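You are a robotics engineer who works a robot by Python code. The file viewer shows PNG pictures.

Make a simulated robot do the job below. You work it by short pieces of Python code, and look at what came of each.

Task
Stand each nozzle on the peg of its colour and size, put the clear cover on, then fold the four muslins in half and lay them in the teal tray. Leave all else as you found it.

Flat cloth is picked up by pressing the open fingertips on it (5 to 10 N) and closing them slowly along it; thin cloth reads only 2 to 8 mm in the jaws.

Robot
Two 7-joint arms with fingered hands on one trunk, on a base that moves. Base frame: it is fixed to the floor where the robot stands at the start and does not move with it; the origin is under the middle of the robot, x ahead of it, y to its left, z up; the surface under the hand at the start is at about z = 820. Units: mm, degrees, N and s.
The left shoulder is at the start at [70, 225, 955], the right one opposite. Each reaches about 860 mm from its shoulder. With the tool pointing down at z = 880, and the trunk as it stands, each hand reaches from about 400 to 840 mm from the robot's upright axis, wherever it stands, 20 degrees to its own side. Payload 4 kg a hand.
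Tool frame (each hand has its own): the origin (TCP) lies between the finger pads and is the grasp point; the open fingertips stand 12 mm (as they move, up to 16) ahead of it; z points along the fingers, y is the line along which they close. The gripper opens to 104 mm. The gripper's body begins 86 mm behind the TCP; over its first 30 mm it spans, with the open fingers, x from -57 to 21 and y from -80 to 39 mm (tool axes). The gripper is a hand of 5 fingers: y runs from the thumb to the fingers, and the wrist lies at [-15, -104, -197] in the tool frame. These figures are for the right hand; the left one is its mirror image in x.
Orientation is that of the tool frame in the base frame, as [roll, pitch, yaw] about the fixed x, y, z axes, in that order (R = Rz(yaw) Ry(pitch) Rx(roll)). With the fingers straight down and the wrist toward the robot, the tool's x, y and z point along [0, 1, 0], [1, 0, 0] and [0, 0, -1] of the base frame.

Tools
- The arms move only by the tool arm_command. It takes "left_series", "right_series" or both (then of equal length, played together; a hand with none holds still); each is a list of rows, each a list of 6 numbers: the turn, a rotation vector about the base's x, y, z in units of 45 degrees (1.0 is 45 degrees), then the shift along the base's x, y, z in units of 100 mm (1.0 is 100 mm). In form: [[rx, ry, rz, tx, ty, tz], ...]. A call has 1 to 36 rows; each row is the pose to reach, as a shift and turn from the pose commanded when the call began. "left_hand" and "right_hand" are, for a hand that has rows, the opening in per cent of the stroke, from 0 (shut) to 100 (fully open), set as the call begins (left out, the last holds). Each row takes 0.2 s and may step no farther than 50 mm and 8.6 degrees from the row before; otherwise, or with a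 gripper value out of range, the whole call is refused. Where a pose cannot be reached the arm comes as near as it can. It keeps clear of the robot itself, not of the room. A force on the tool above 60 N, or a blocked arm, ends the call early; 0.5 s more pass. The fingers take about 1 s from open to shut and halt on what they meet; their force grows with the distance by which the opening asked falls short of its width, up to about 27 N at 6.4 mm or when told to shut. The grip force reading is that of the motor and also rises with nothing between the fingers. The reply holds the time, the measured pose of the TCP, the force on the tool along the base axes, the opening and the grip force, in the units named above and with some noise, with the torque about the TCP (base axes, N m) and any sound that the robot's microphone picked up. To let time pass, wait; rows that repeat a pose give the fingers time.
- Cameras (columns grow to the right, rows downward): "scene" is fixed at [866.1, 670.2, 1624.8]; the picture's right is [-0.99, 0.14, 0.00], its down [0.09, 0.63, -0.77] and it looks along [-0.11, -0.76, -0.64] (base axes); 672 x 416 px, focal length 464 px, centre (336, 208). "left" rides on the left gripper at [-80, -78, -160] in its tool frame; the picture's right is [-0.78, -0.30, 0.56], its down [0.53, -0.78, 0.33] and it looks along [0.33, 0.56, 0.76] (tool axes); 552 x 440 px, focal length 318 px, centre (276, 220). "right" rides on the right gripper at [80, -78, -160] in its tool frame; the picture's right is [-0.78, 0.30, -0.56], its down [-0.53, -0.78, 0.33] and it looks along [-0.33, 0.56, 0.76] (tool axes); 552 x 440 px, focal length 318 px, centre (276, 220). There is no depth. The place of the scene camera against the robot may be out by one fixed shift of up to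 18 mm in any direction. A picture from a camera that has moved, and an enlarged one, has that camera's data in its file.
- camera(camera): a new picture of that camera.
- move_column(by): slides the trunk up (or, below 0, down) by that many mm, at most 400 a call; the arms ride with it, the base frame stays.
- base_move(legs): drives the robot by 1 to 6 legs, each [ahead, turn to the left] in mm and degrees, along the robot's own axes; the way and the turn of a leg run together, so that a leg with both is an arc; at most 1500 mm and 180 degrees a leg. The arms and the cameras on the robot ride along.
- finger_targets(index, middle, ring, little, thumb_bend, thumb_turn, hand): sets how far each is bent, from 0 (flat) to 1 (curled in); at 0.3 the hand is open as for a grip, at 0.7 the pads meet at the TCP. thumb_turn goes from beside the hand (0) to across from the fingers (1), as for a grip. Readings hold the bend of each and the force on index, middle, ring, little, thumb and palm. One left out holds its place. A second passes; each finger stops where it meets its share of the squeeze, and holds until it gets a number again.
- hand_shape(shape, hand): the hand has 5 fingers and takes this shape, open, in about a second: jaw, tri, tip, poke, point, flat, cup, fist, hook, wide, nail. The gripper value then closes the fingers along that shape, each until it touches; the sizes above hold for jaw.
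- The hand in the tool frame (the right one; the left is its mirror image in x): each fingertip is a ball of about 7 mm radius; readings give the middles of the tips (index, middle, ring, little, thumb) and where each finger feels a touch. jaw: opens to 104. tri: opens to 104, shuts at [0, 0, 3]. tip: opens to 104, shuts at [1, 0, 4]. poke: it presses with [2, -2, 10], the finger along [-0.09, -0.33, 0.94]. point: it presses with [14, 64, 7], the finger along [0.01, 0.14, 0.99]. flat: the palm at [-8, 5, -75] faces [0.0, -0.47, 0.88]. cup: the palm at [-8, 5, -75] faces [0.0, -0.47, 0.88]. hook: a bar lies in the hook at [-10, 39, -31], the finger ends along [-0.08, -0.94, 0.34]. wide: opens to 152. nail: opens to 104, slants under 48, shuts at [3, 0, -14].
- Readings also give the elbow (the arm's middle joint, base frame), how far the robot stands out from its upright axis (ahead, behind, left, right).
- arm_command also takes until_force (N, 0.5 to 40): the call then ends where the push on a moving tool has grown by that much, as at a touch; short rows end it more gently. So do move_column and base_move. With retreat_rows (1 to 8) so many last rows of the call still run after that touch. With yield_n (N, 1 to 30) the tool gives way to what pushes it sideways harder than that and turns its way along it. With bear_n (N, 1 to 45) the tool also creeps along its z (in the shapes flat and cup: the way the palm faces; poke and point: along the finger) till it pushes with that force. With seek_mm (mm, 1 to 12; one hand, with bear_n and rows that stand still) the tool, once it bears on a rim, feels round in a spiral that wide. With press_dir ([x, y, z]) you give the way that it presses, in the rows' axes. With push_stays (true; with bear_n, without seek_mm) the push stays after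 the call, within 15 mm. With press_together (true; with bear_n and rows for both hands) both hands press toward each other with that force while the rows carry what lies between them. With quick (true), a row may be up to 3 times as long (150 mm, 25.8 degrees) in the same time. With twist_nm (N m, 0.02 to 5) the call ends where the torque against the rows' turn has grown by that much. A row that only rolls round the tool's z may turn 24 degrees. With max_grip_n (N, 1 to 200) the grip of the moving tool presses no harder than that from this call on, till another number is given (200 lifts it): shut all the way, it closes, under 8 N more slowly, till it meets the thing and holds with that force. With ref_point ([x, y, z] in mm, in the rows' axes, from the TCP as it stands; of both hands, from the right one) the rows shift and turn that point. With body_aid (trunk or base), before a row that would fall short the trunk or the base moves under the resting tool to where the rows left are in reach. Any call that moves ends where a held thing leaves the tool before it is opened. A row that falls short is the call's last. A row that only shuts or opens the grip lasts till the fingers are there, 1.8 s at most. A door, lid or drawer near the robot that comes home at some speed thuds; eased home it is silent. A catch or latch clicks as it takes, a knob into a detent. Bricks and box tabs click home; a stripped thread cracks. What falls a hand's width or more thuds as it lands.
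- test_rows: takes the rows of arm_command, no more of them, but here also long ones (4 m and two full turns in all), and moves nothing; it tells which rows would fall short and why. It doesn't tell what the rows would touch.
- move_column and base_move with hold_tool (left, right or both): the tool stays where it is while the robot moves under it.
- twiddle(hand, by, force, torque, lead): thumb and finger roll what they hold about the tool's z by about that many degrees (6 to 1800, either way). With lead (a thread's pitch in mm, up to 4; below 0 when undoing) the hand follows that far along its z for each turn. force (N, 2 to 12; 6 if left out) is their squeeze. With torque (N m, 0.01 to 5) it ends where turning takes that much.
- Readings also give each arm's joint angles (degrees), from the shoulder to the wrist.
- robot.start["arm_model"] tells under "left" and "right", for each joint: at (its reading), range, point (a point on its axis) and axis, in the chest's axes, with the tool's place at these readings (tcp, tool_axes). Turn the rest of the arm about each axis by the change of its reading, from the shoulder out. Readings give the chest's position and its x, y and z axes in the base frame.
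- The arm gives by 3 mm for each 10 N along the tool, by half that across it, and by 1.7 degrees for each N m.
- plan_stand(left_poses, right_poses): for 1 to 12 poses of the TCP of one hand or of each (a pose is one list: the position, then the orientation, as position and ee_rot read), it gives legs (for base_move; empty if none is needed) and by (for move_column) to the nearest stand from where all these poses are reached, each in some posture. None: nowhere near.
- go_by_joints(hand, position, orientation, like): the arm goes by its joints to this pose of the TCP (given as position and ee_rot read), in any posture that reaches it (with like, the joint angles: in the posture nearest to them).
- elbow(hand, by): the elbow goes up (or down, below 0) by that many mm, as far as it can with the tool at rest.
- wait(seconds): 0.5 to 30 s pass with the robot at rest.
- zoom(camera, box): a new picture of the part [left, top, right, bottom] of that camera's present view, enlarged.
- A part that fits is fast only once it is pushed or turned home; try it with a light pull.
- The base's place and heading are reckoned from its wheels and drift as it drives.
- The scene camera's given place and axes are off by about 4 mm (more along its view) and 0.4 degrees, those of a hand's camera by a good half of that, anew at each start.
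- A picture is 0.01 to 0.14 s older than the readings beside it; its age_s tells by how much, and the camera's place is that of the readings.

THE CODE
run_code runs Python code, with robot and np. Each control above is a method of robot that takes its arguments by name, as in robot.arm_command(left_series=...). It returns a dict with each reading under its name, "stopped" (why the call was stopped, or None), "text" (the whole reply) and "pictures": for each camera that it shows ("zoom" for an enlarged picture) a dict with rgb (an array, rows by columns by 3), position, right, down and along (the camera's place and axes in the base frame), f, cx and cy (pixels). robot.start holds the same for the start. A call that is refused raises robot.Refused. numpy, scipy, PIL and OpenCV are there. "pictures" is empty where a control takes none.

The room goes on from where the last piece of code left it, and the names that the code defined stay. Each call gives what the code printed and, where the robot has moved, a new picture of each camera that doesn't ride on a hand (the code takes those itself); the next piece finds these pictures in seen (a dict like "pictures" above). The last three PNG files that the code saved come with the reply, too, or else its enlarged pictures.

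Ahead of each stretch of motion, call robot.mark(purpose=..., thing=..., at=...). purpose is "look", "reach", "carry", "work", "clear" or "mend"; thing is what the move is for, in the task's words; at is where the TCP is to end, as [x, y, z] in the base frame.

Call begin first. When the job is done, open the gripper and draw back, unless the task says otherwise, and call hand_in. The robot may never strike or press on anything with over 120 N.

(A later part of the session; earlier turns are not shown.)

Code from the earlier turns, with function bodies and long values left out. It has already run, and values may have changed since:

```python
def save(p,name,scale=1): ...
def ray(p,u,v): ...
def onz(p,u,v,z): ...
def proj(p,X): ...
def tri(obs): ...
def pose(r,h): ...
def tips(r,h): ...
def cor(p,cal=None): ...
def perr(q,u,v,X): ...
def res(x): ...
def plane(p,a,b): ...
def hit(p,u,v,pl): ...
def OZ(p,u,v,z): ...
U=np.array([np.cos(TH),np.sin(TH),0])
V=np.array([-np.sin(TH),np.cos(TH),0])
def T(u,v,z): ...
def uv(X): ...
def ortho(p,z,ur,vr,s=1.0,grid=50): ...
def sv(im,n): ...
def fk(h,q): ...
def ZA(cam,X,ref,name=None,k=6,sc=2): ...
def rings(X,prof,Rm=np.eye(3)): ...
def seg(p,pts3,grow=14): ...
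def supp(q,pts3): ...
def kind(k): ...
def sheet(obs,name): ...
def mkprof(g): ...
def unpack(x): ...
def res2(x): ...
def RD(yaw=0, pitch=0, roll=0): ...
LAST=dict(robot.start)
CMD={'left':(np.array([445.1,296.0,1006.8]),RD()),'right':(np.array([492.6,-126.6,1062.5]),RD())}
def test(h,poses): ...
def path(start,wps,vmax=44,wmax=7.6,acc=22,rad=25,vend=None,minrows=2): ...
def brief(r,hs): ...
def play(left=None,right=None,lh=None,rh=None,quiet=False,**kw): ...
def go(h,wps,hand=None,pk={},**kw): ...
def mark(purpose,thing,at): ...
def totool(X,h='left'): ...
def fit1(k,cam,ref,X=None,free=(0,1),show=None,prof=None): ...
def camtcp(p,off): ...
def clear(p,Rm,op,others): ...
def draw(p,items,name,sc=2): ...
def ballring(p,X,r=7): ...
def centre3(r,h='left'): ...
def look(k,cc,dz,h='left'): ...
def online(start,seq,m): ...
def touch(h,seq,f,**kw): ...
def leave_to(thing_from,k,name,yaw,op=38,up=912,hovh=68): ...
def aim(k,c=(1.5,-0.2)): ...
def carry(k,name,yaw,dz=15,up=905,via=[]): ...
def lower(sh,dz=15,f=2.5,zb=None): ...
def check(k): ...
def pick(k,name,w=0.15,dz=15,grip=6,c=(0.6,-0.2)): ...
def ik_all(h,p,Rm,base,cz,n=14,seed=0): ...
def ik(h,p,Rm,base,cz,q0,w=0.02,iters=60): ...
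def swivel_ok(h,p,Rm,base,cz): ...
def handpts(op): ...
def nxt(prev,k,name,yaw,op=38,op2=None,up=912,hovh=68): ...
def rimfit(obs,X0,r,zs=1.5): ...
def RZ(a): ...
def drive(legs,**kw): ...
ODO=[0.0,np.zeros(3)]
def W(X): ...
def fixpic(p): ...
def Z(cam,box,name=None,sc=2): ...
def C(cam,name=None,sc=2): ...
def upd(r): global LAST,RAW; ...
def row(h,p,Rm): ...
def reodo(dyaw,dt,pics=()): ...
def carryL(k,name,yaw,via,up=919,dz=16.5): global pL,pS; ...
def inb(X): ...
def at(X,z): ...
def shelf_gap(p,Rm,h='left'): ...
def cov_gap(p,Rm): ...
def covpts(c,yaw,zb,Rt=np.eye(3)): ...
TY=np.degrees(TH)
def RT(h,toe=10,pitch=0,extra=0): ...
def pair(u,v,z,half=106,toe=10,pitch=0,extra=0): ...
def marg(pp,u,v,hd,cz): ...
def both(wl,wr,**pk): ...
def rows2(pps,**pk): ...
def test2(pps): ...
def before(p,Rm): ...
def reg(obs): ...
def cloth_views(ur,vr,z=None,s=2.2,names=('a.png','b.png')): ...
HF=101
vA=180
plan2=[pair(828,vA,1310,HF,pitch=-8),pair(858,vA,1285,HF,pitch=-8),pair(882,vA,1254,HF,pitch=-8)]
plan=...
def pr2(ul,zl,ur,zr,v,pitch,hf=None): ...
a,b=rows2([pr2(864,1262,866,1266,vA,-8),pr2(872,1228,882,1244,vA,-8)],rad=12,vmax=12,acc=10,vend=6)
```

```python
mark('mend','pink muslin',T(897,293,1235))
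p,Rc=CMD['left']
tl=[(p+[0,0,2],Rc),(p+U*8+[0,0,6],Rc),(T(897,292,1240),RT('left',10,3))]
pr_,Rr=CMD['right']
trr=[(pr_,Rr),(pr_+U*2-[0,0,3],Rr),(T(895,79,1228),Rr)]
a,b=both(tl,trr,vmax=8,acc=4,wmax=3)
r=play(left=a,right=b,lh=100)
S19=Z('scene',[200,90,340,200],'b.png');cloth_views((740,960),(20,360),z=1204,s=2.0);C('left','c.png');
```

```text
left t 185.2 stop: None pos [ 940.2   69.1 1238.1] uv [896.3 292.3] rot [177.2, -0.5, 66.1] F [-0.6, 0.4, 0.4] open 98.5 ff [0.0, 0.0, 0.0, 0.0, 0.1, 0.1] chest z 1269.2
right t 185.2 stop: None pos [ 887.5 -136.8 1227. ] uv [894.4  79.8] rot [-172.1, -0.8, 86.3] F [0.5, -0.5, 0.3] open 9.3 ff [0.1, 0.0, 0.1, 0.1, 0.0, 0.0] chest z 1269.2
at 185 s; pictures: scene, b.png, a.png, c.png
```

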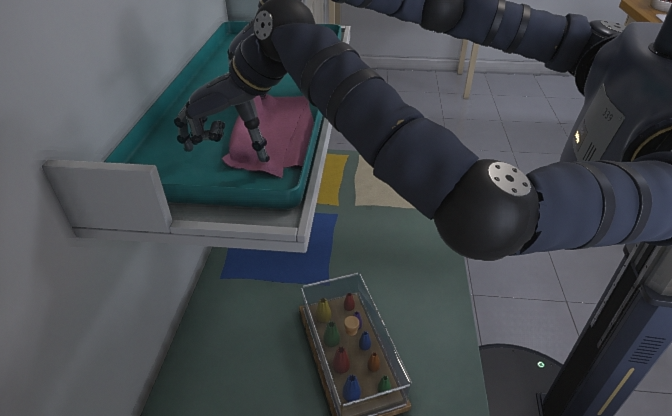

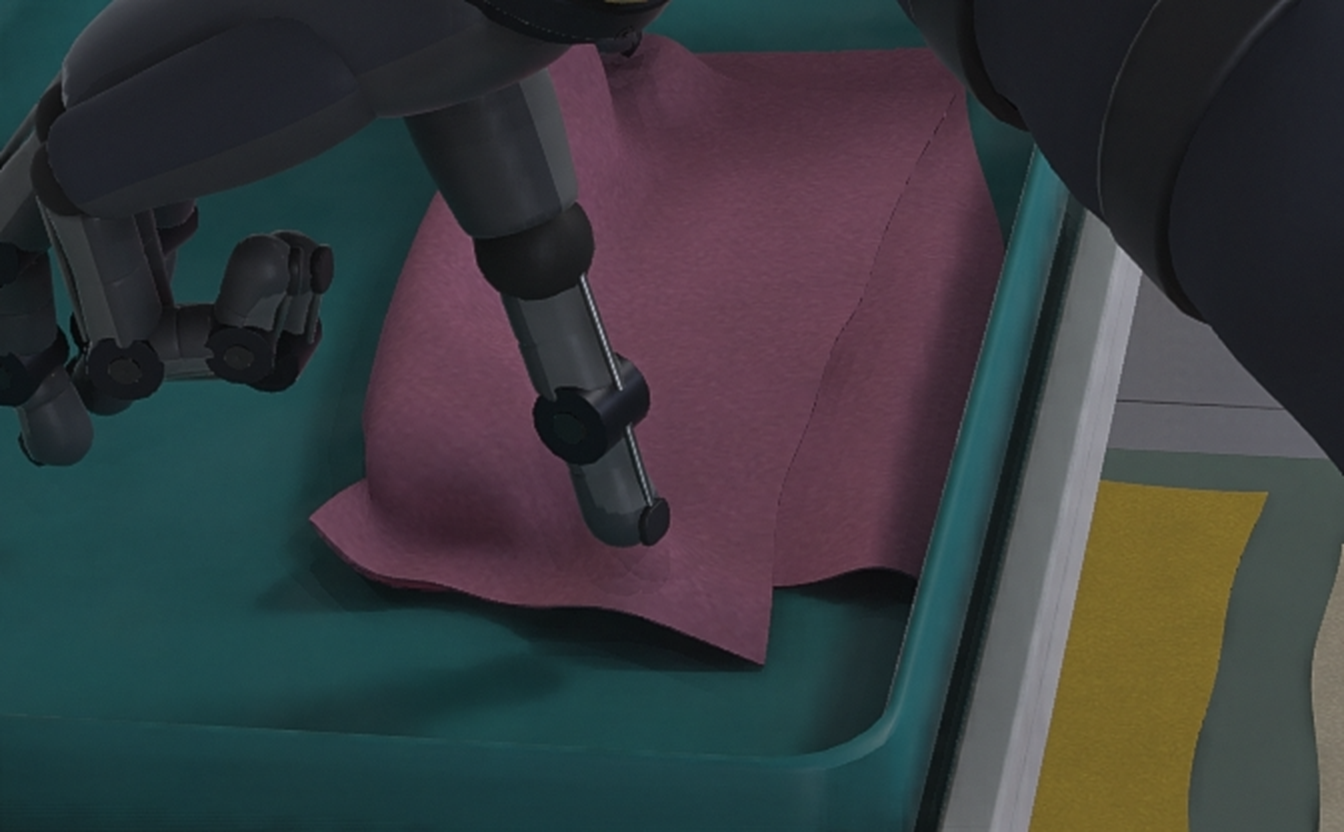

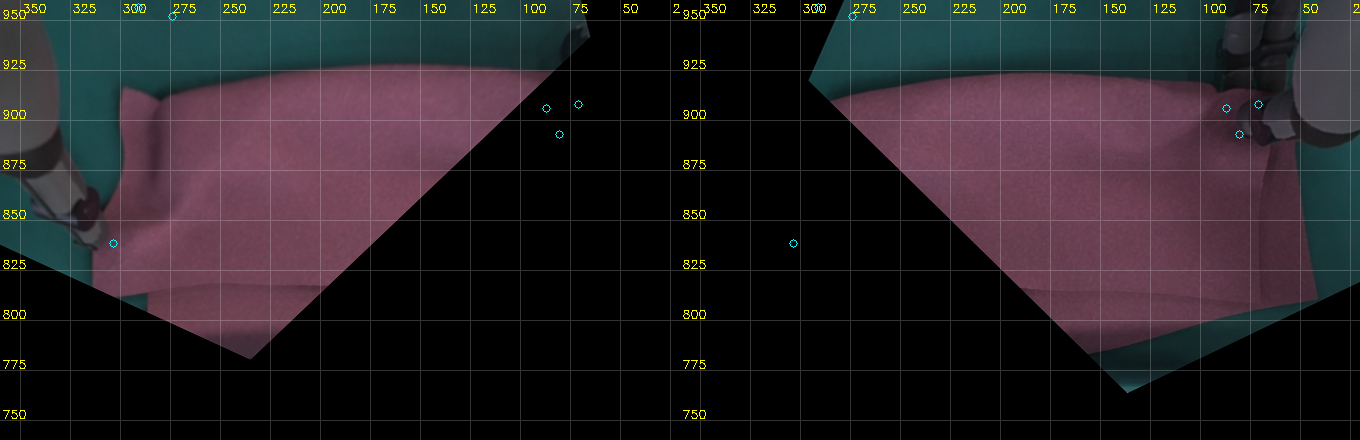

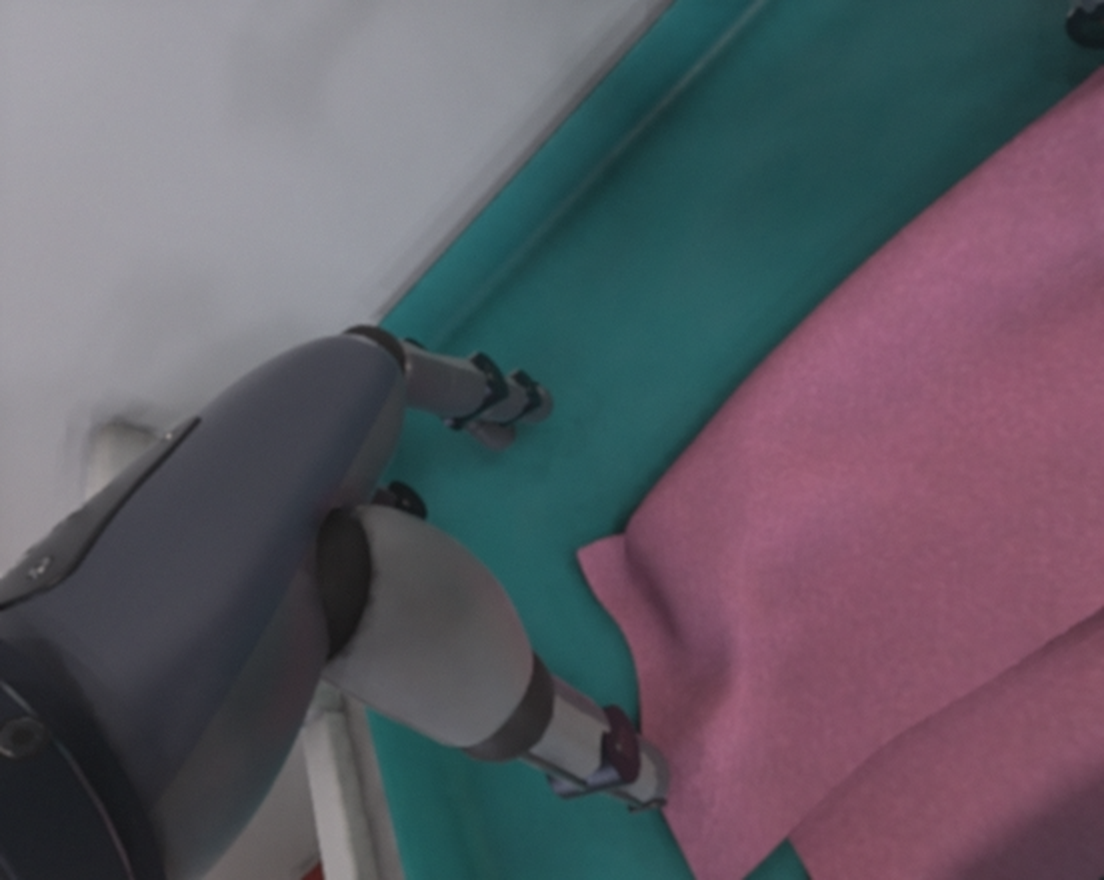

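```python
S20=Z('scene',[210,125,322,195],'a.png')
sv(ortho(S20,1206,(760,940),(220,350),5,10),'b.png')
print(uv(tips(LAST,'left')[[0,1,4]]))
```

```text
[[ 951.7  273.7 1238. ]
 [ 956.5  290.7 1236.1]
 [ 838.4  303.2 1233.2]]
at 185 s; pictures: a.png, b.png
```

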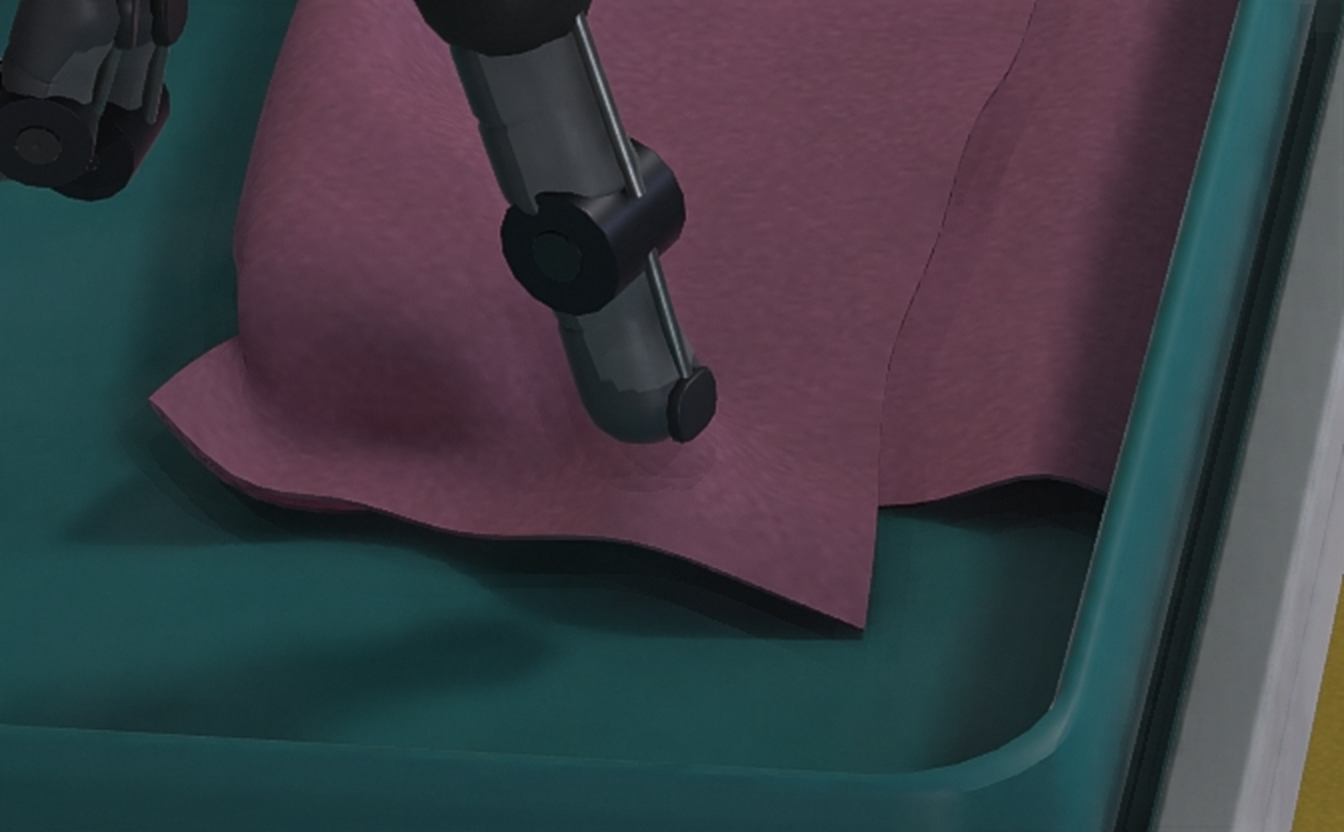

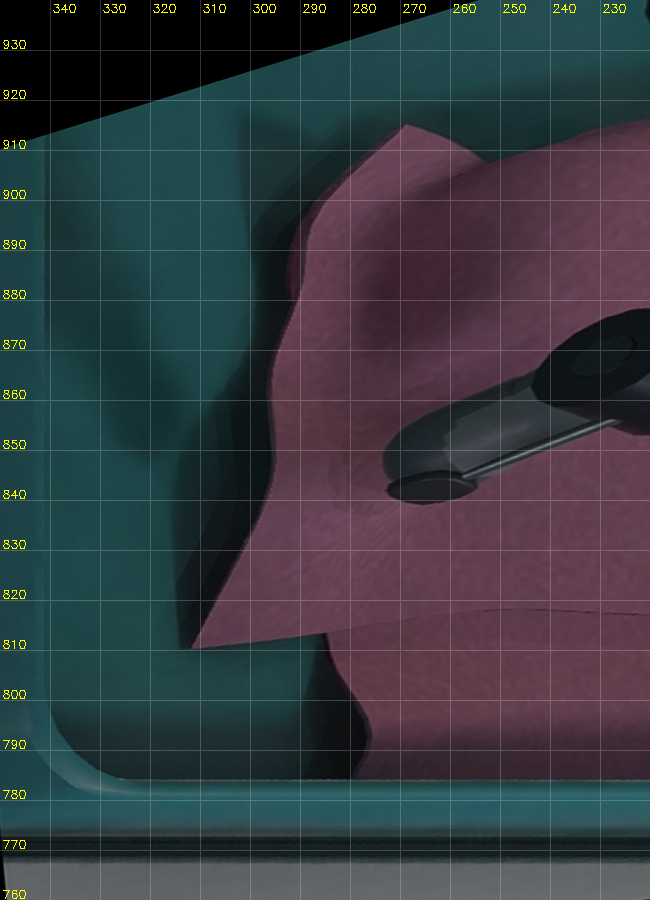

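```python
p,Rc=CMD['left']
mark('mend','pink muslin',p-U*30-V*8-[0,0,25])
r=touch('left',[(p+V*1-[0,0,d],Rc) for d in (8,15,20,24,28,31)],2.5)
p,Rc=CMD['left']
r=play(left=[(p+(-U*30-V*8)*t,Rc) for t in (0.05,0.2,0.4,0.6,0.8,0.95,1)],bear_n=3)
print(uv(tips(LAST,'left')[[0,1,4]]))
S20=Z('scene',[210,125,322,195],'a.png');S19=Z('scene',[200,90,340,200],'b.png');cloth_views((740,960),(20,360),z=1204,s=2.0,names=('c.png',''))
```

```text
left t 187.0 stop: stopped in row 5 (left hand): the force on the tool changed by as much as was asked; the commanded pose now lies on the row's line, as far along as the tool got pos [ 940.7   69.9 1216.5] uv [896.6 293.2] rot [177.4, -0.5, 66.1] F [0.4, -1.0, 1.1] open 98.5 ff [0.0, 0.0, 0.0, 0.1, 0.1, 0.1] chest z 1269.1
left t 188.9 stop: None pos [ 909.8   69.5 1214.8] uv [866.7 285.4] rot [177.4, -0.5, 66.1] F [0.8, 0.4, 2.1] open 96.3 ff [0.0, 0.1, 0.0, 0.0, 0.1, 0.0] chest z 1269.2
[[ 922.1  266.8 1214.4]
 [ 926.9  283.8 1212.6]
 [ 808.6  295.5 1211. ]]
at 191 s; pictures: scene, a.png, b.png, c.png
```

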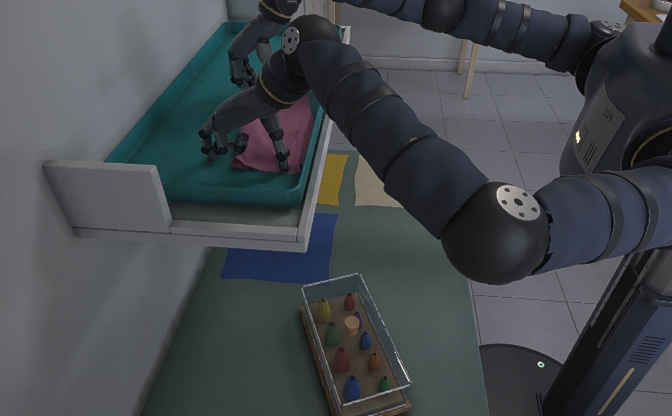

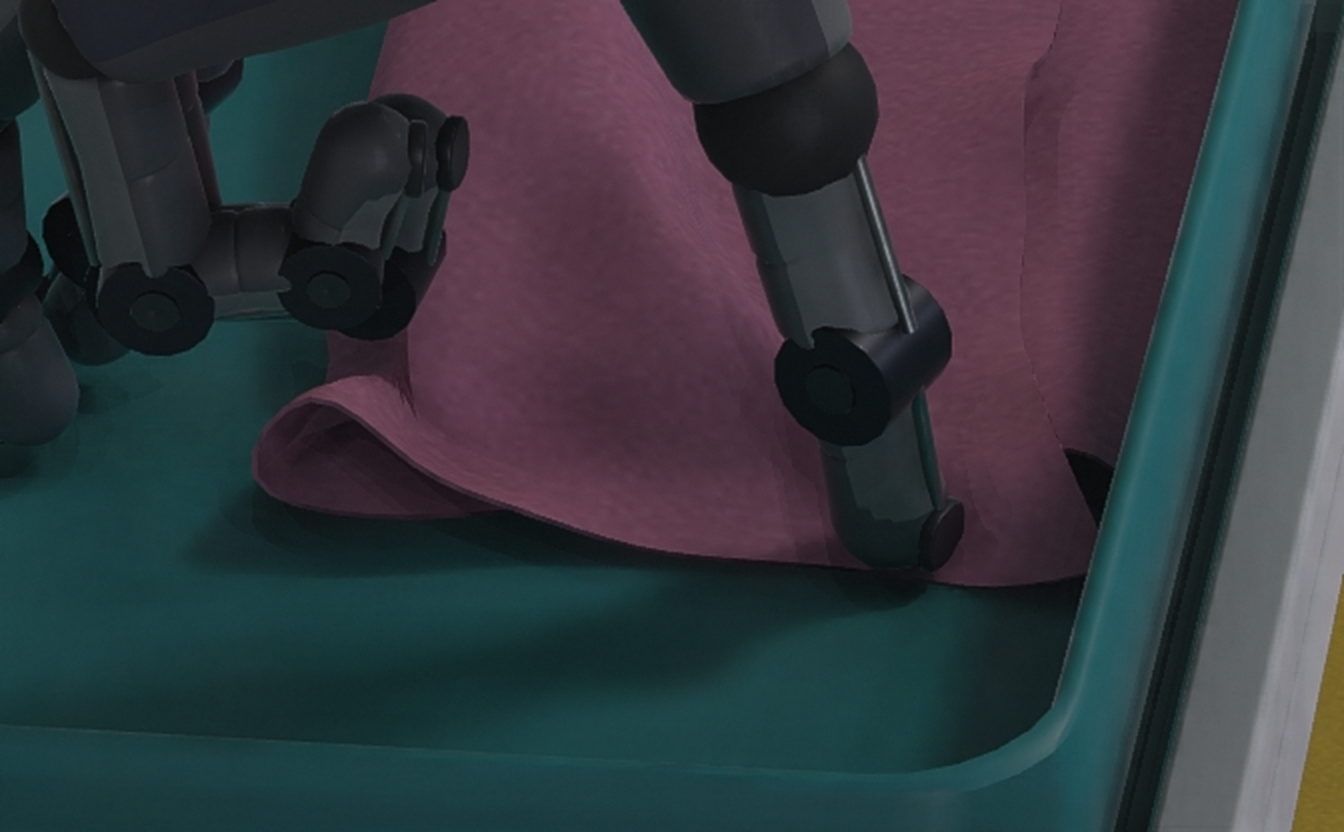

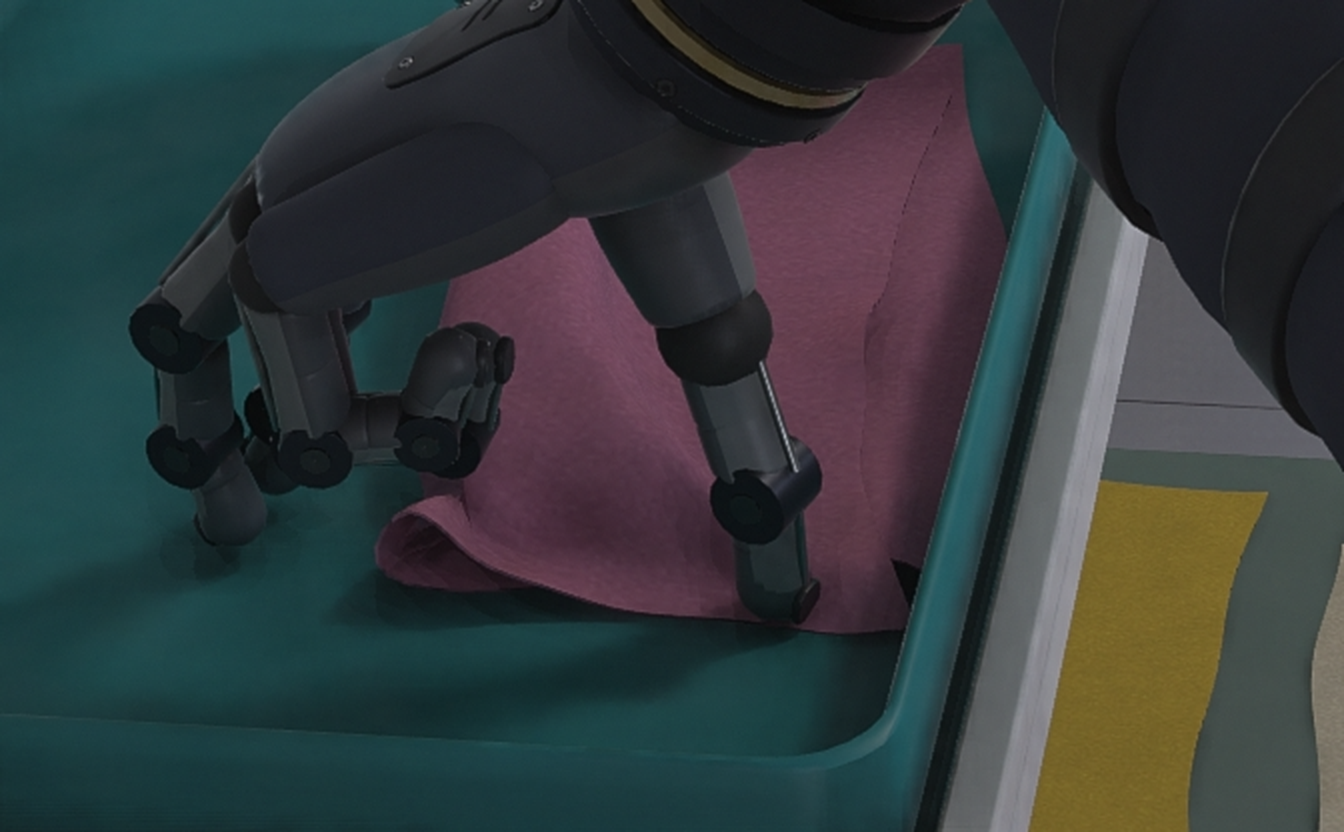

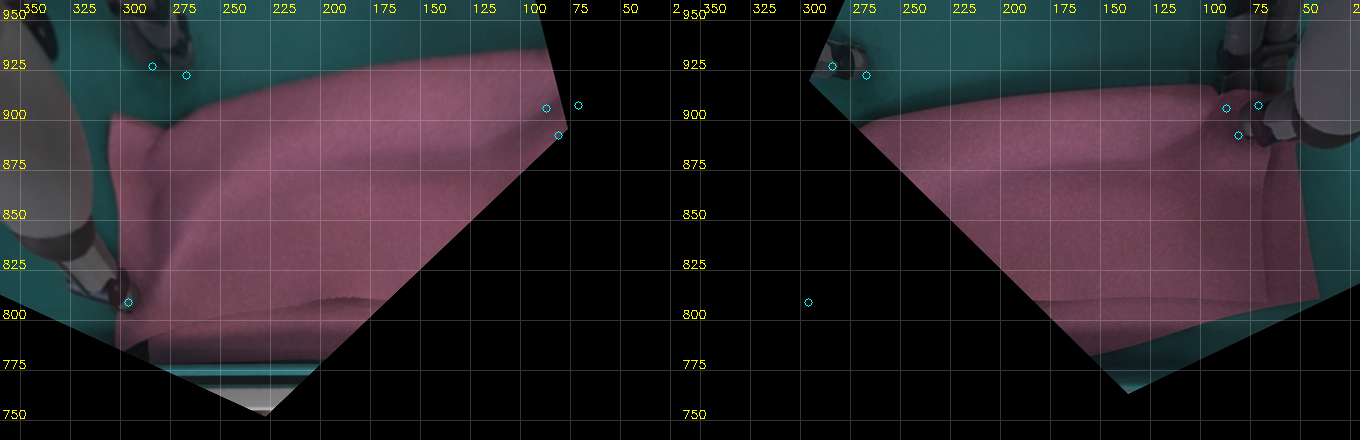

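```python
import inspect
pl=C('left','a.png'); pr=C('right','b.png'); ps=C('scene','c.png')
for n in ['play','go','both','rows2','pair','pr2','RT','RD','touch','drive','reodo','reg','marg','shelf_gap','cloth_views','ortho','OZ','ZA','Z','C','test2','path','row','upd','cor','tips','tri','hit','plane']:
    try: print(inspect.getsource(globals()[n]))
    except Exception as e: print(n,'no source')
```

```text
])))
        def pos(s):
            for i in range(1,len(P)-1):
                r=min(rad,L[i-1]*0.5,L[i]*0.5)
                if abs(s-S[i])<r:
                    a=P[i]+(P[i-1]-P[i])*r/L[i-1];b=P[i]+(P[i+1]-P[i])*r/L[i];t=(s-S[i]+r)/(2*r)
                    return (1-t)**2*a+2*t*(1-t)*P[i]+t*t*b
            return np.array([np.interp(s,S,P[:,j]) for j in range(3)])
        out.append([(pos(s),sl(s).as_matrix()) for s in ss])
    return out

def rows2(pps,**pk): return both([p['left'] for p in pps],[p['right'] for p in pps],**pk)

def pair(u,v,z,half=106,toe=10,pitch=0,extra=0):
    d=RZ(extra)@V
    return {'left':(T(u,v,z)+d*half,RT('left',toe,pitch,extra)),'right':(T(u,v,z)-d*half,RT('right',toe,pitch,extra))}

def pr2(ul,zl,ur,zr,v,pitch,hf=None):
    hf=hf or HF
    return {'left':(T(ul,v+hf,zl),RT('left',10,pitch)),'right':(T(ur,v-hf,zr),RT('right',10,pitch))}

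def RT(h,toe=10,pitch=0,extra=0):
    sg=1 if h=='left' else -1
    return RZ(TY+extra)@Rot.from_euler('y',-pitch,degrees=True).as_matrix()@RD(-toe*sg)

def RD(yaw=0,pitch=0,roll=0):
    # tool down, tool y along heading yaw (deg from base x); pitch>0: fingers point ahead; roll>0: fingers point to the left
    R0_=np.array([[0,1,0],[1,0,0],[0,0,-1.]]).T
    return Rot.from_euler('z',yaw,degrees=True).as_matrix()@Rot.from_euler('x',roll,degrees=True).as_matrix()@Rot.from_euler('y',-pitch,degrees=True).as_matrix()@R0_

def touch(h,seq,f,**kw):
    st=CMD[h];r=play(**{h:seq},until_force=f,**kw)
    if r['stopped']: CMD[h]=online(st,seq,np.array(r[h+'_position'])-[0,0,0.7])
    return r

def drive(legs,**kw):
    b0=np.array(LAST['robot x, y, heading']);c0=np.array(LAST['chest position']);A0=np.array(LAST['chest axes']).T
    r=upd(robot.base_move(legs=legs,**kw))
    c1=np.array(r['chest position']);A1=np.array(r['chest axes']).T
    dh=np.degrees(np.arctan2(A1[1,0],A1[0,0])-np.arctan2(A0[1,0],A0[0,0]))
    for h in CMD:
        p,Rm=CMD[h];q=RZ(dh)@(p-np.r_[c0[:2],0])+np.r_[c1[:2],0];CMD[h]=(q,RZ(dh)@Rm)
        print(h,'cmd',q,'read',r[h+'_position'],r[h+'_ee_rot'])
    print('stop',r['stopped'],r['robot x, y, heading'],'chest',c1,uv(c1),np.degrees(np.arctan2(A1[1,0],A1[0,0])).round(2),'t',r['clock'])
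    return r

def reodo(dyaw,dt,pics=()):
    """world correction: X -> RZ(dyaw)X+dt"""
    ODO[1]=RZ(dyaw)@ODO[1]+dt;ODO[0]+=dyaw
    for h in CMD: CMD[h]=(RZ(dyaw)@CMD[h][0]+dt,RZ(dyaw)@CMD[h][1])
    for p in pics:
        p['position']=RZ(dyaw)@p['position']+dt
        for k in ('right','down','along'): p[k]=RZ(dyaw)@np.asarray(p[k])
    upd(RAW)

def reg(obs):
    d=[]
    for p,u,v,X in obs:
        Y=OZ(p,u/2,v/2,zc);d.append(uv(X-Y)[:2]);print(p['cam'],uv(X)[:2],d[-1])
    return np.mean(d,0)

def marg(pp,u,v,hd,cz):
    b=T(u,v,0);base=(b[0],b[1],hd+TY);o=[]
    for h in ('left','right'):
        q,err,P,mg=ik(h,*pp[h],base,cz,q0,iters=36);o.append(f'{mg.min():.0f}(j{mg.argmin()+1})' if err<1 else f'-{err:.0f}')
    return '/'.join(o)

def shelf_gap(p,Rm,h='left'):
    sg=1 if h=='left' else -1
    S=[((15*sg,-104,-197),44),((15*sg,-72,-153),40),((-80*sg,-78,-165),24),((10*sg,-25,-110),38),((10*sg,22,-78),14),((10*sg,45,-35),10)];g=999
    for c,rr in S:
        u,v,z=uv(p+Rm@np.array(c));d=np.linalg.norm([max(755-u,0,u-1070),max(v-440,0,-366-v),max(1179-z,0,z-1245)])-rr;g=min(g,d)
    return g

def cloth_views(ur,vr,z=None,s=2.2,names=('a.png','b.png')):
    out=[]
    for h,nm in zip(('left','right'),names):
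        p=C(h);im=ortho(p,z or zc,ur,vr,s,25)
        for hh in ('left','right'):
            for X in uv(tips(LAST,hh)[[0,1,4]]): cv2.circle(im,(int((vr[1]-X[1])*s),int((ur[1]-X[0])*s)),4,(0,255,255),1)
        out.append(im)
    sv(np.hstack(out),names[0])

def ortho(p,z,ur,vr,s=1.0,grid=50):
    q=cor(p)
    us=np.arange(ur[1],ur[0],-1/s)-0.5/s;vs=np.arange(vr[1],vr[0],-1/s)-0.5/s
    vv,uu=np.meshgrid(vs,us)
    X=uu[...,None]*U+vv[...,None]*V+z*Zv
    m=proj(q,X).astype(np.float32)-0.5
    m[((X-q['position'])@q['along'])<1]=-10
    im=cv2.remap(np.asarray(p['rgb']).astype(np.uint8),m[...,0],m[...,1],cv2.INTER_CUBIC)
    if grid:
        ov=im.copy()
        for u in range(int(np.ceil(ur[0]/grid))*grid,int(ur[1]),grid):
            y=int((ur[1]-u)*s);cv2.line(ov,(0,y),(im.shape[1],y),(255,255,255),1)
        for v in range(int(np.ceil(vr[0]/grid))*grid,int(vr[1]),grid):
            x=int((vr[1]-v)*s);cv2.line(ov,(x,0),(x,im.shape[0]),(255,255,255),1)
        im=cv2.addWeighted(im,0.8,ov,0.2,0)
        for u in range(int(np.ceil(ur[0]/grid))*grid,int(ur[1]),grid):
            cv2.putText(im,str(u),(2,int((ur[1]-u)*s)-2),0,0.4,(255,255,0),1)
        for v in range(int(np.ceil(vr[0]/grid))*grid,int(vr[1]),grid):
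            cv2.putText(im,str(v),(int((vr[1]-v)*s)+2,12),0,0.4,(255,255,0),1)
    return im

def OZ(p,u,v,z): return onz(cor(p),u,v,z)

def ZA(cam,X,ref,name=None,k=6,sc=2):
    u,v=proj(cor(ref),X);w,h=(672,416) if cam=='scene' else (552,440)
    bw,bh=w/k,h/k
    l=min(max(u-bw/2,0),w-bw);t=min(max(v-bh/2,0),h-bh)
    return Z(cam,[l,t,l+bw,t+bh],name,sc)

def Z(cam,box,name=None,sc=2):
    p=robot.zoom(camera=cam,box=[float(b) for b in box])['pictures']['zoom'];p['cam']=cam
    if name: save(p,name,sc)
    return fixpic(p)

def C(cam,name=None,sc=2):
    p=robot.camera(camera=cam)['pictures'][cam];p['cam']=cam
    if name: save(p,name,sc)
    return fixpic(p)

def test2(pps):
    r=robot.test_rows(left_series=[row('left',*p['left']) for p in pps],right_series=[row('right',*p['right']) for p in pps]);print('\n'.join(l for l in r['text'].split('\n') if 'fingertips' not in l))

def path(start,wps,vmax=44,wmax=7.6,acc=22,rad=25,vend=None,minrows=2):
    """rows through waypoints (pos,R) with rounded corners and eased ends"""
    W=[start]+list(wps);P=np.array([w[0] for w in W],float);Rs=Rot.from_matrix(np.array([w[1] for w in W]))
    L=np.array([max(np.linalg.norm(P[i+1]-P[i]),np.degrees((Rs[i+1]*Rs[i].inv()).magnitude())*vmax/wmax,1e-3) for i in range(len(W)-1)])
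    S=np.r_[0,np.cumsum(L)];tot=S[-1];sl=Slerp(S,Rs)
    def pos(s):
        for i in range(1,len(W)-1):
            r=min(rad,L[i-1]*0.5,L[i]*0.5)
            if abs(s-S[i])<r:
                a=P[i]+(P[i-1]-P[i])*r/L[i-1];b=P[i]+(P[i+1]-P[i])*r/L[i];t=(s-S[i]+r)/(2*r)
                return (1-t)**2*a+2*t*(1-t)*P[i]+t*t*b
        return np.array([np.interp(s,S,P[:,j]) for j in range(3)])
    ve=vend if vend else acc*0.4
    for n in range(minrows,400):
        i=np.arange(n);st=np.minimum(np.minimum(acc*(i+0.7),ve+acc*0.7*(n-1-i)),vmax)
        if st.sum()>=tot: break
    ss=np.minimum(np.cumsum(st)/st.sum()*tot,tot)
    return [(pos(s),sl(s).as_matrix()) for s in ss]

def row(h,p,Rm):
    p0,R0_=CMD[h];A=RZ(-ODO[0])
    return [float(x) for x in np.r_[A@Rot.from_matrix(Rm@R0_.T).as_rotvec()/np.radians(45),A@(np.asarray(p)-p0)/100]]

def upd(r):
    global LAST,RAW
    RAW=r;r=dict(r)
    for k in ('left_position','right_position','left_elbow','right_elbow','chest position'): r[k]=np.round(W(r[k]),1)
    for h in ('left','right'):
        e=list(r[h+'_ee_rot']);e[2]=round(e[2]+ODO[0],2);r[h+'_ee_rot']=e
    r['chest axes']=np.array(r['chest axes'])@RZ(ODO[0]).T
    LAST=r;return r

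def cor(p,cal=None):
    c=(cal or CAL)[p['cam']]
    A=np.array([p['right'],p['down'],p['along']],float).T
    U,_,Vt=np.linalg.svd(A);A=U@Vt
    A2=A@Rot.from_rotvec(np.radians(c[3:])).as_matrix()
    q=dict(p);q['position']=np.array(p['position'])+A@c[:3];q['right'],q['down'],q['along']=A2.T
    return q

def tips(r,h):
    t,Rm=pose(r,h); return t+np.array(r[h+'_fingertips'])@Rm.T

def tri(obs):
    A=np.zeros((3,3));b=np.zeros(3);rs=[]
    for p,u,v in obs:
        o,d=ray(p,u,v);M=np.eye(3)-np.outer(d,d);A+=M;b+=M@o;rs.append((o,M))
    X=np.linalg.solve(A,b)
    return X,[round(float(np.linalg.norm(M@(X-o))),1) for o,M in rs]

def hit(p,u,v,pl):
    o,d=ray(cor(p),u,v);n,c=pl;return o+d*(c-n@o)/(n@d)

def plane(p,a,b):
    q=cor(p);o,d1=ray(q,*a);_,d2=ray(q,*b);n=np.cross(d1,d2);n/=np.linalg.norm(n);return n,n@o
at 194 s; pictures: a.png, b.png, c.png
```

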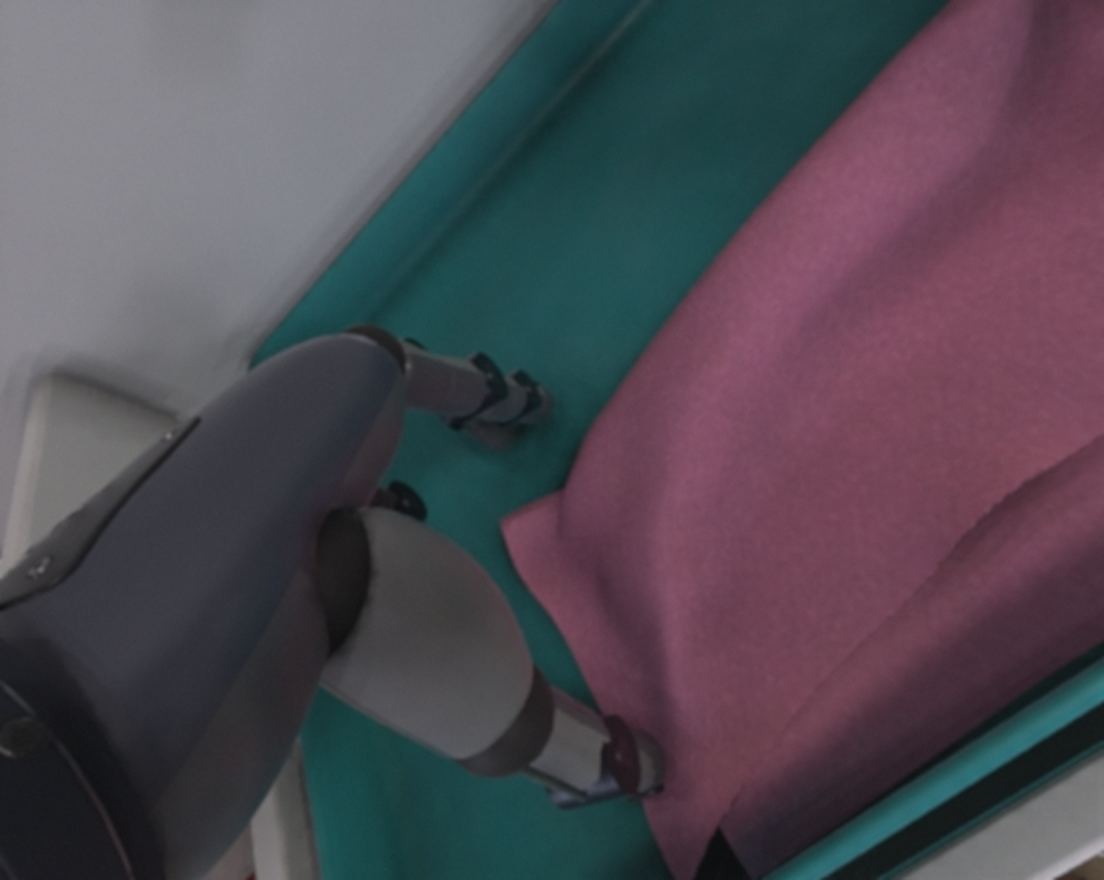

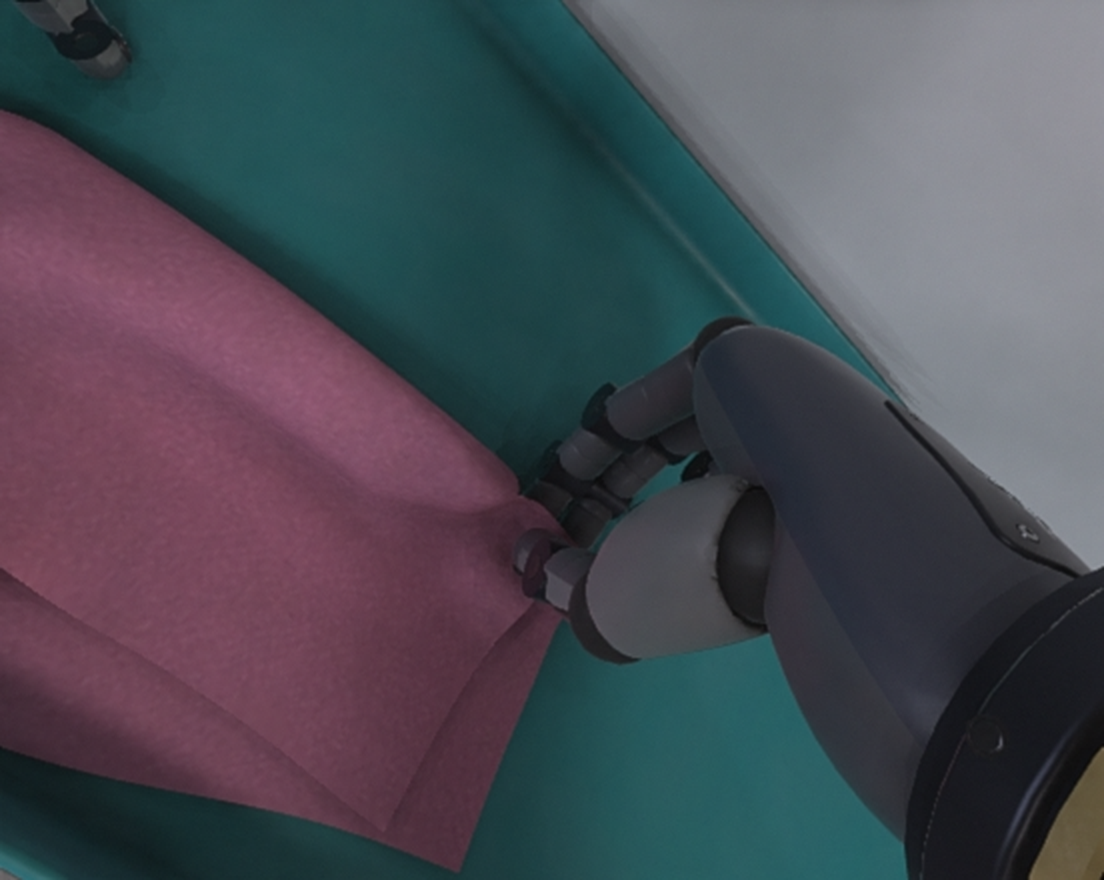

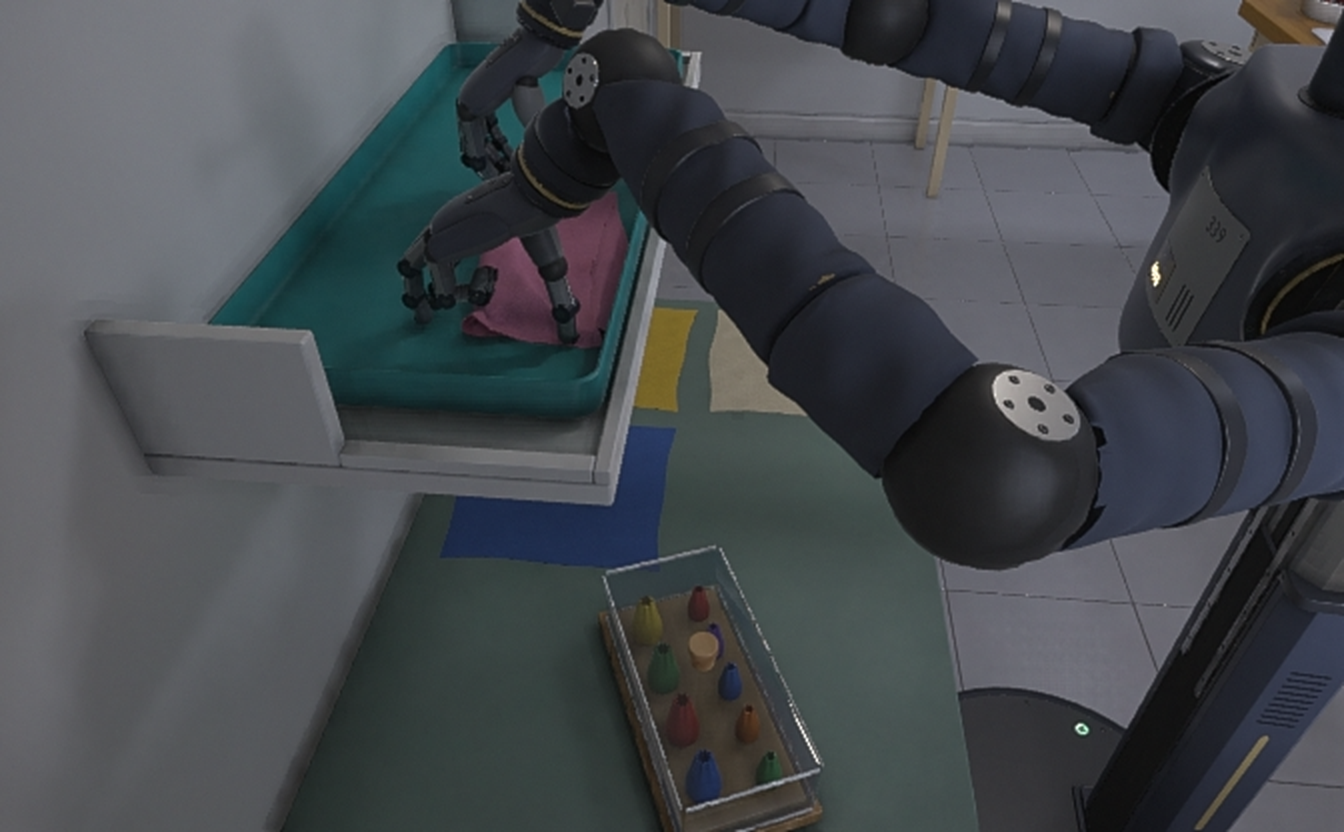

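```python
cloth_views((760,960),(10,330),z=1206,s=2.2)
print(uv(CMD['left'][0]),uv(CMD['right'][0]),TY,ODO)
```

```text
[ 866.7  285.4 1214.8] [ 895.   79. 1228.] -13.86 [0.0, array([-1., -2.,  0.])]
at 196 s; pictures: a.png
```

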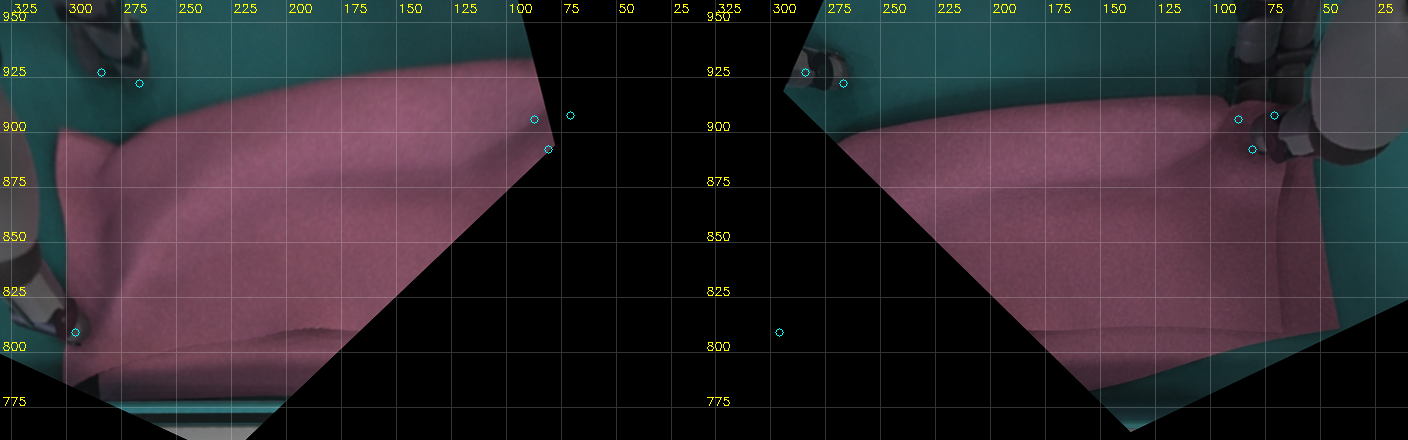

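```python
mark('clear','pink muslin',T(900,79,1275))
wl=[(T(866.7,285.4,1236),RT('left',10,3)),(T(862,283,1262),RT('left',10,3))]
wr=[(T(908,79,1233),RT('right',10,-8)),(T(912,79,1262),RT('right',10,-4))]
r=play(right=[CMD['right']],left=[(T(866.7,285.4,1221),RT('left',10,3))],rh=30)
L_,R_=both(wl,wr,vmax=14,acc=8)
r=play(left=L_,right=R_,rh=55)
cloth_views((760,960),(10,330),z=1206,s=2.2)
pr=C('right','b.png'); ps=Z('scene',[190,60,350,190],'c.png')
```

```text
left t 196.7 stop: None pos [ 910.    69.  1219.3] uv [867. 285.] rot [177.0, -0.6, 66.2] F [-0.2, -1.1, -0.1] open 97.0 ff [0.1, 0.1, 0.0, 0.0, 0.0, 0.0] chest z 1269.1
right t 196.7 stop: None pos [ 887.4 -136.9 1227.2] uv [894.4  79.7] rot [-172.2, -1.0, 86.3] F [0.4, 0.1, 0.5] open 21.7 ff [0.0, 0.0, 0.1, 0.0, 0.1, 0.0] chest z 1269.1
left t 198.2 stop: None pos [ 903.9   69.5 1262.2] uv [860.9 284. ] rot [177.0, -0.6, 66.2] F [-0.3, 0.3, 0.9] open 103.7 ff [0.0, 0.1, 0.0, 0.1, 0.1, 0.0] chest z 1269.2
right t 198.2 stop: None pos [ 903.1 -141.5 1261.5] uv [910.7  79. ] rot [-176.3, -0.3, 86.2] F [-0.2, 0.1, 0.2] open 56.6 ff [0.1, 0.0, 0.0, 0.1, 0.0, 0.1] chest z 1269.2
at 198 s; pictures: scene, a.png, b.png, c.png
```

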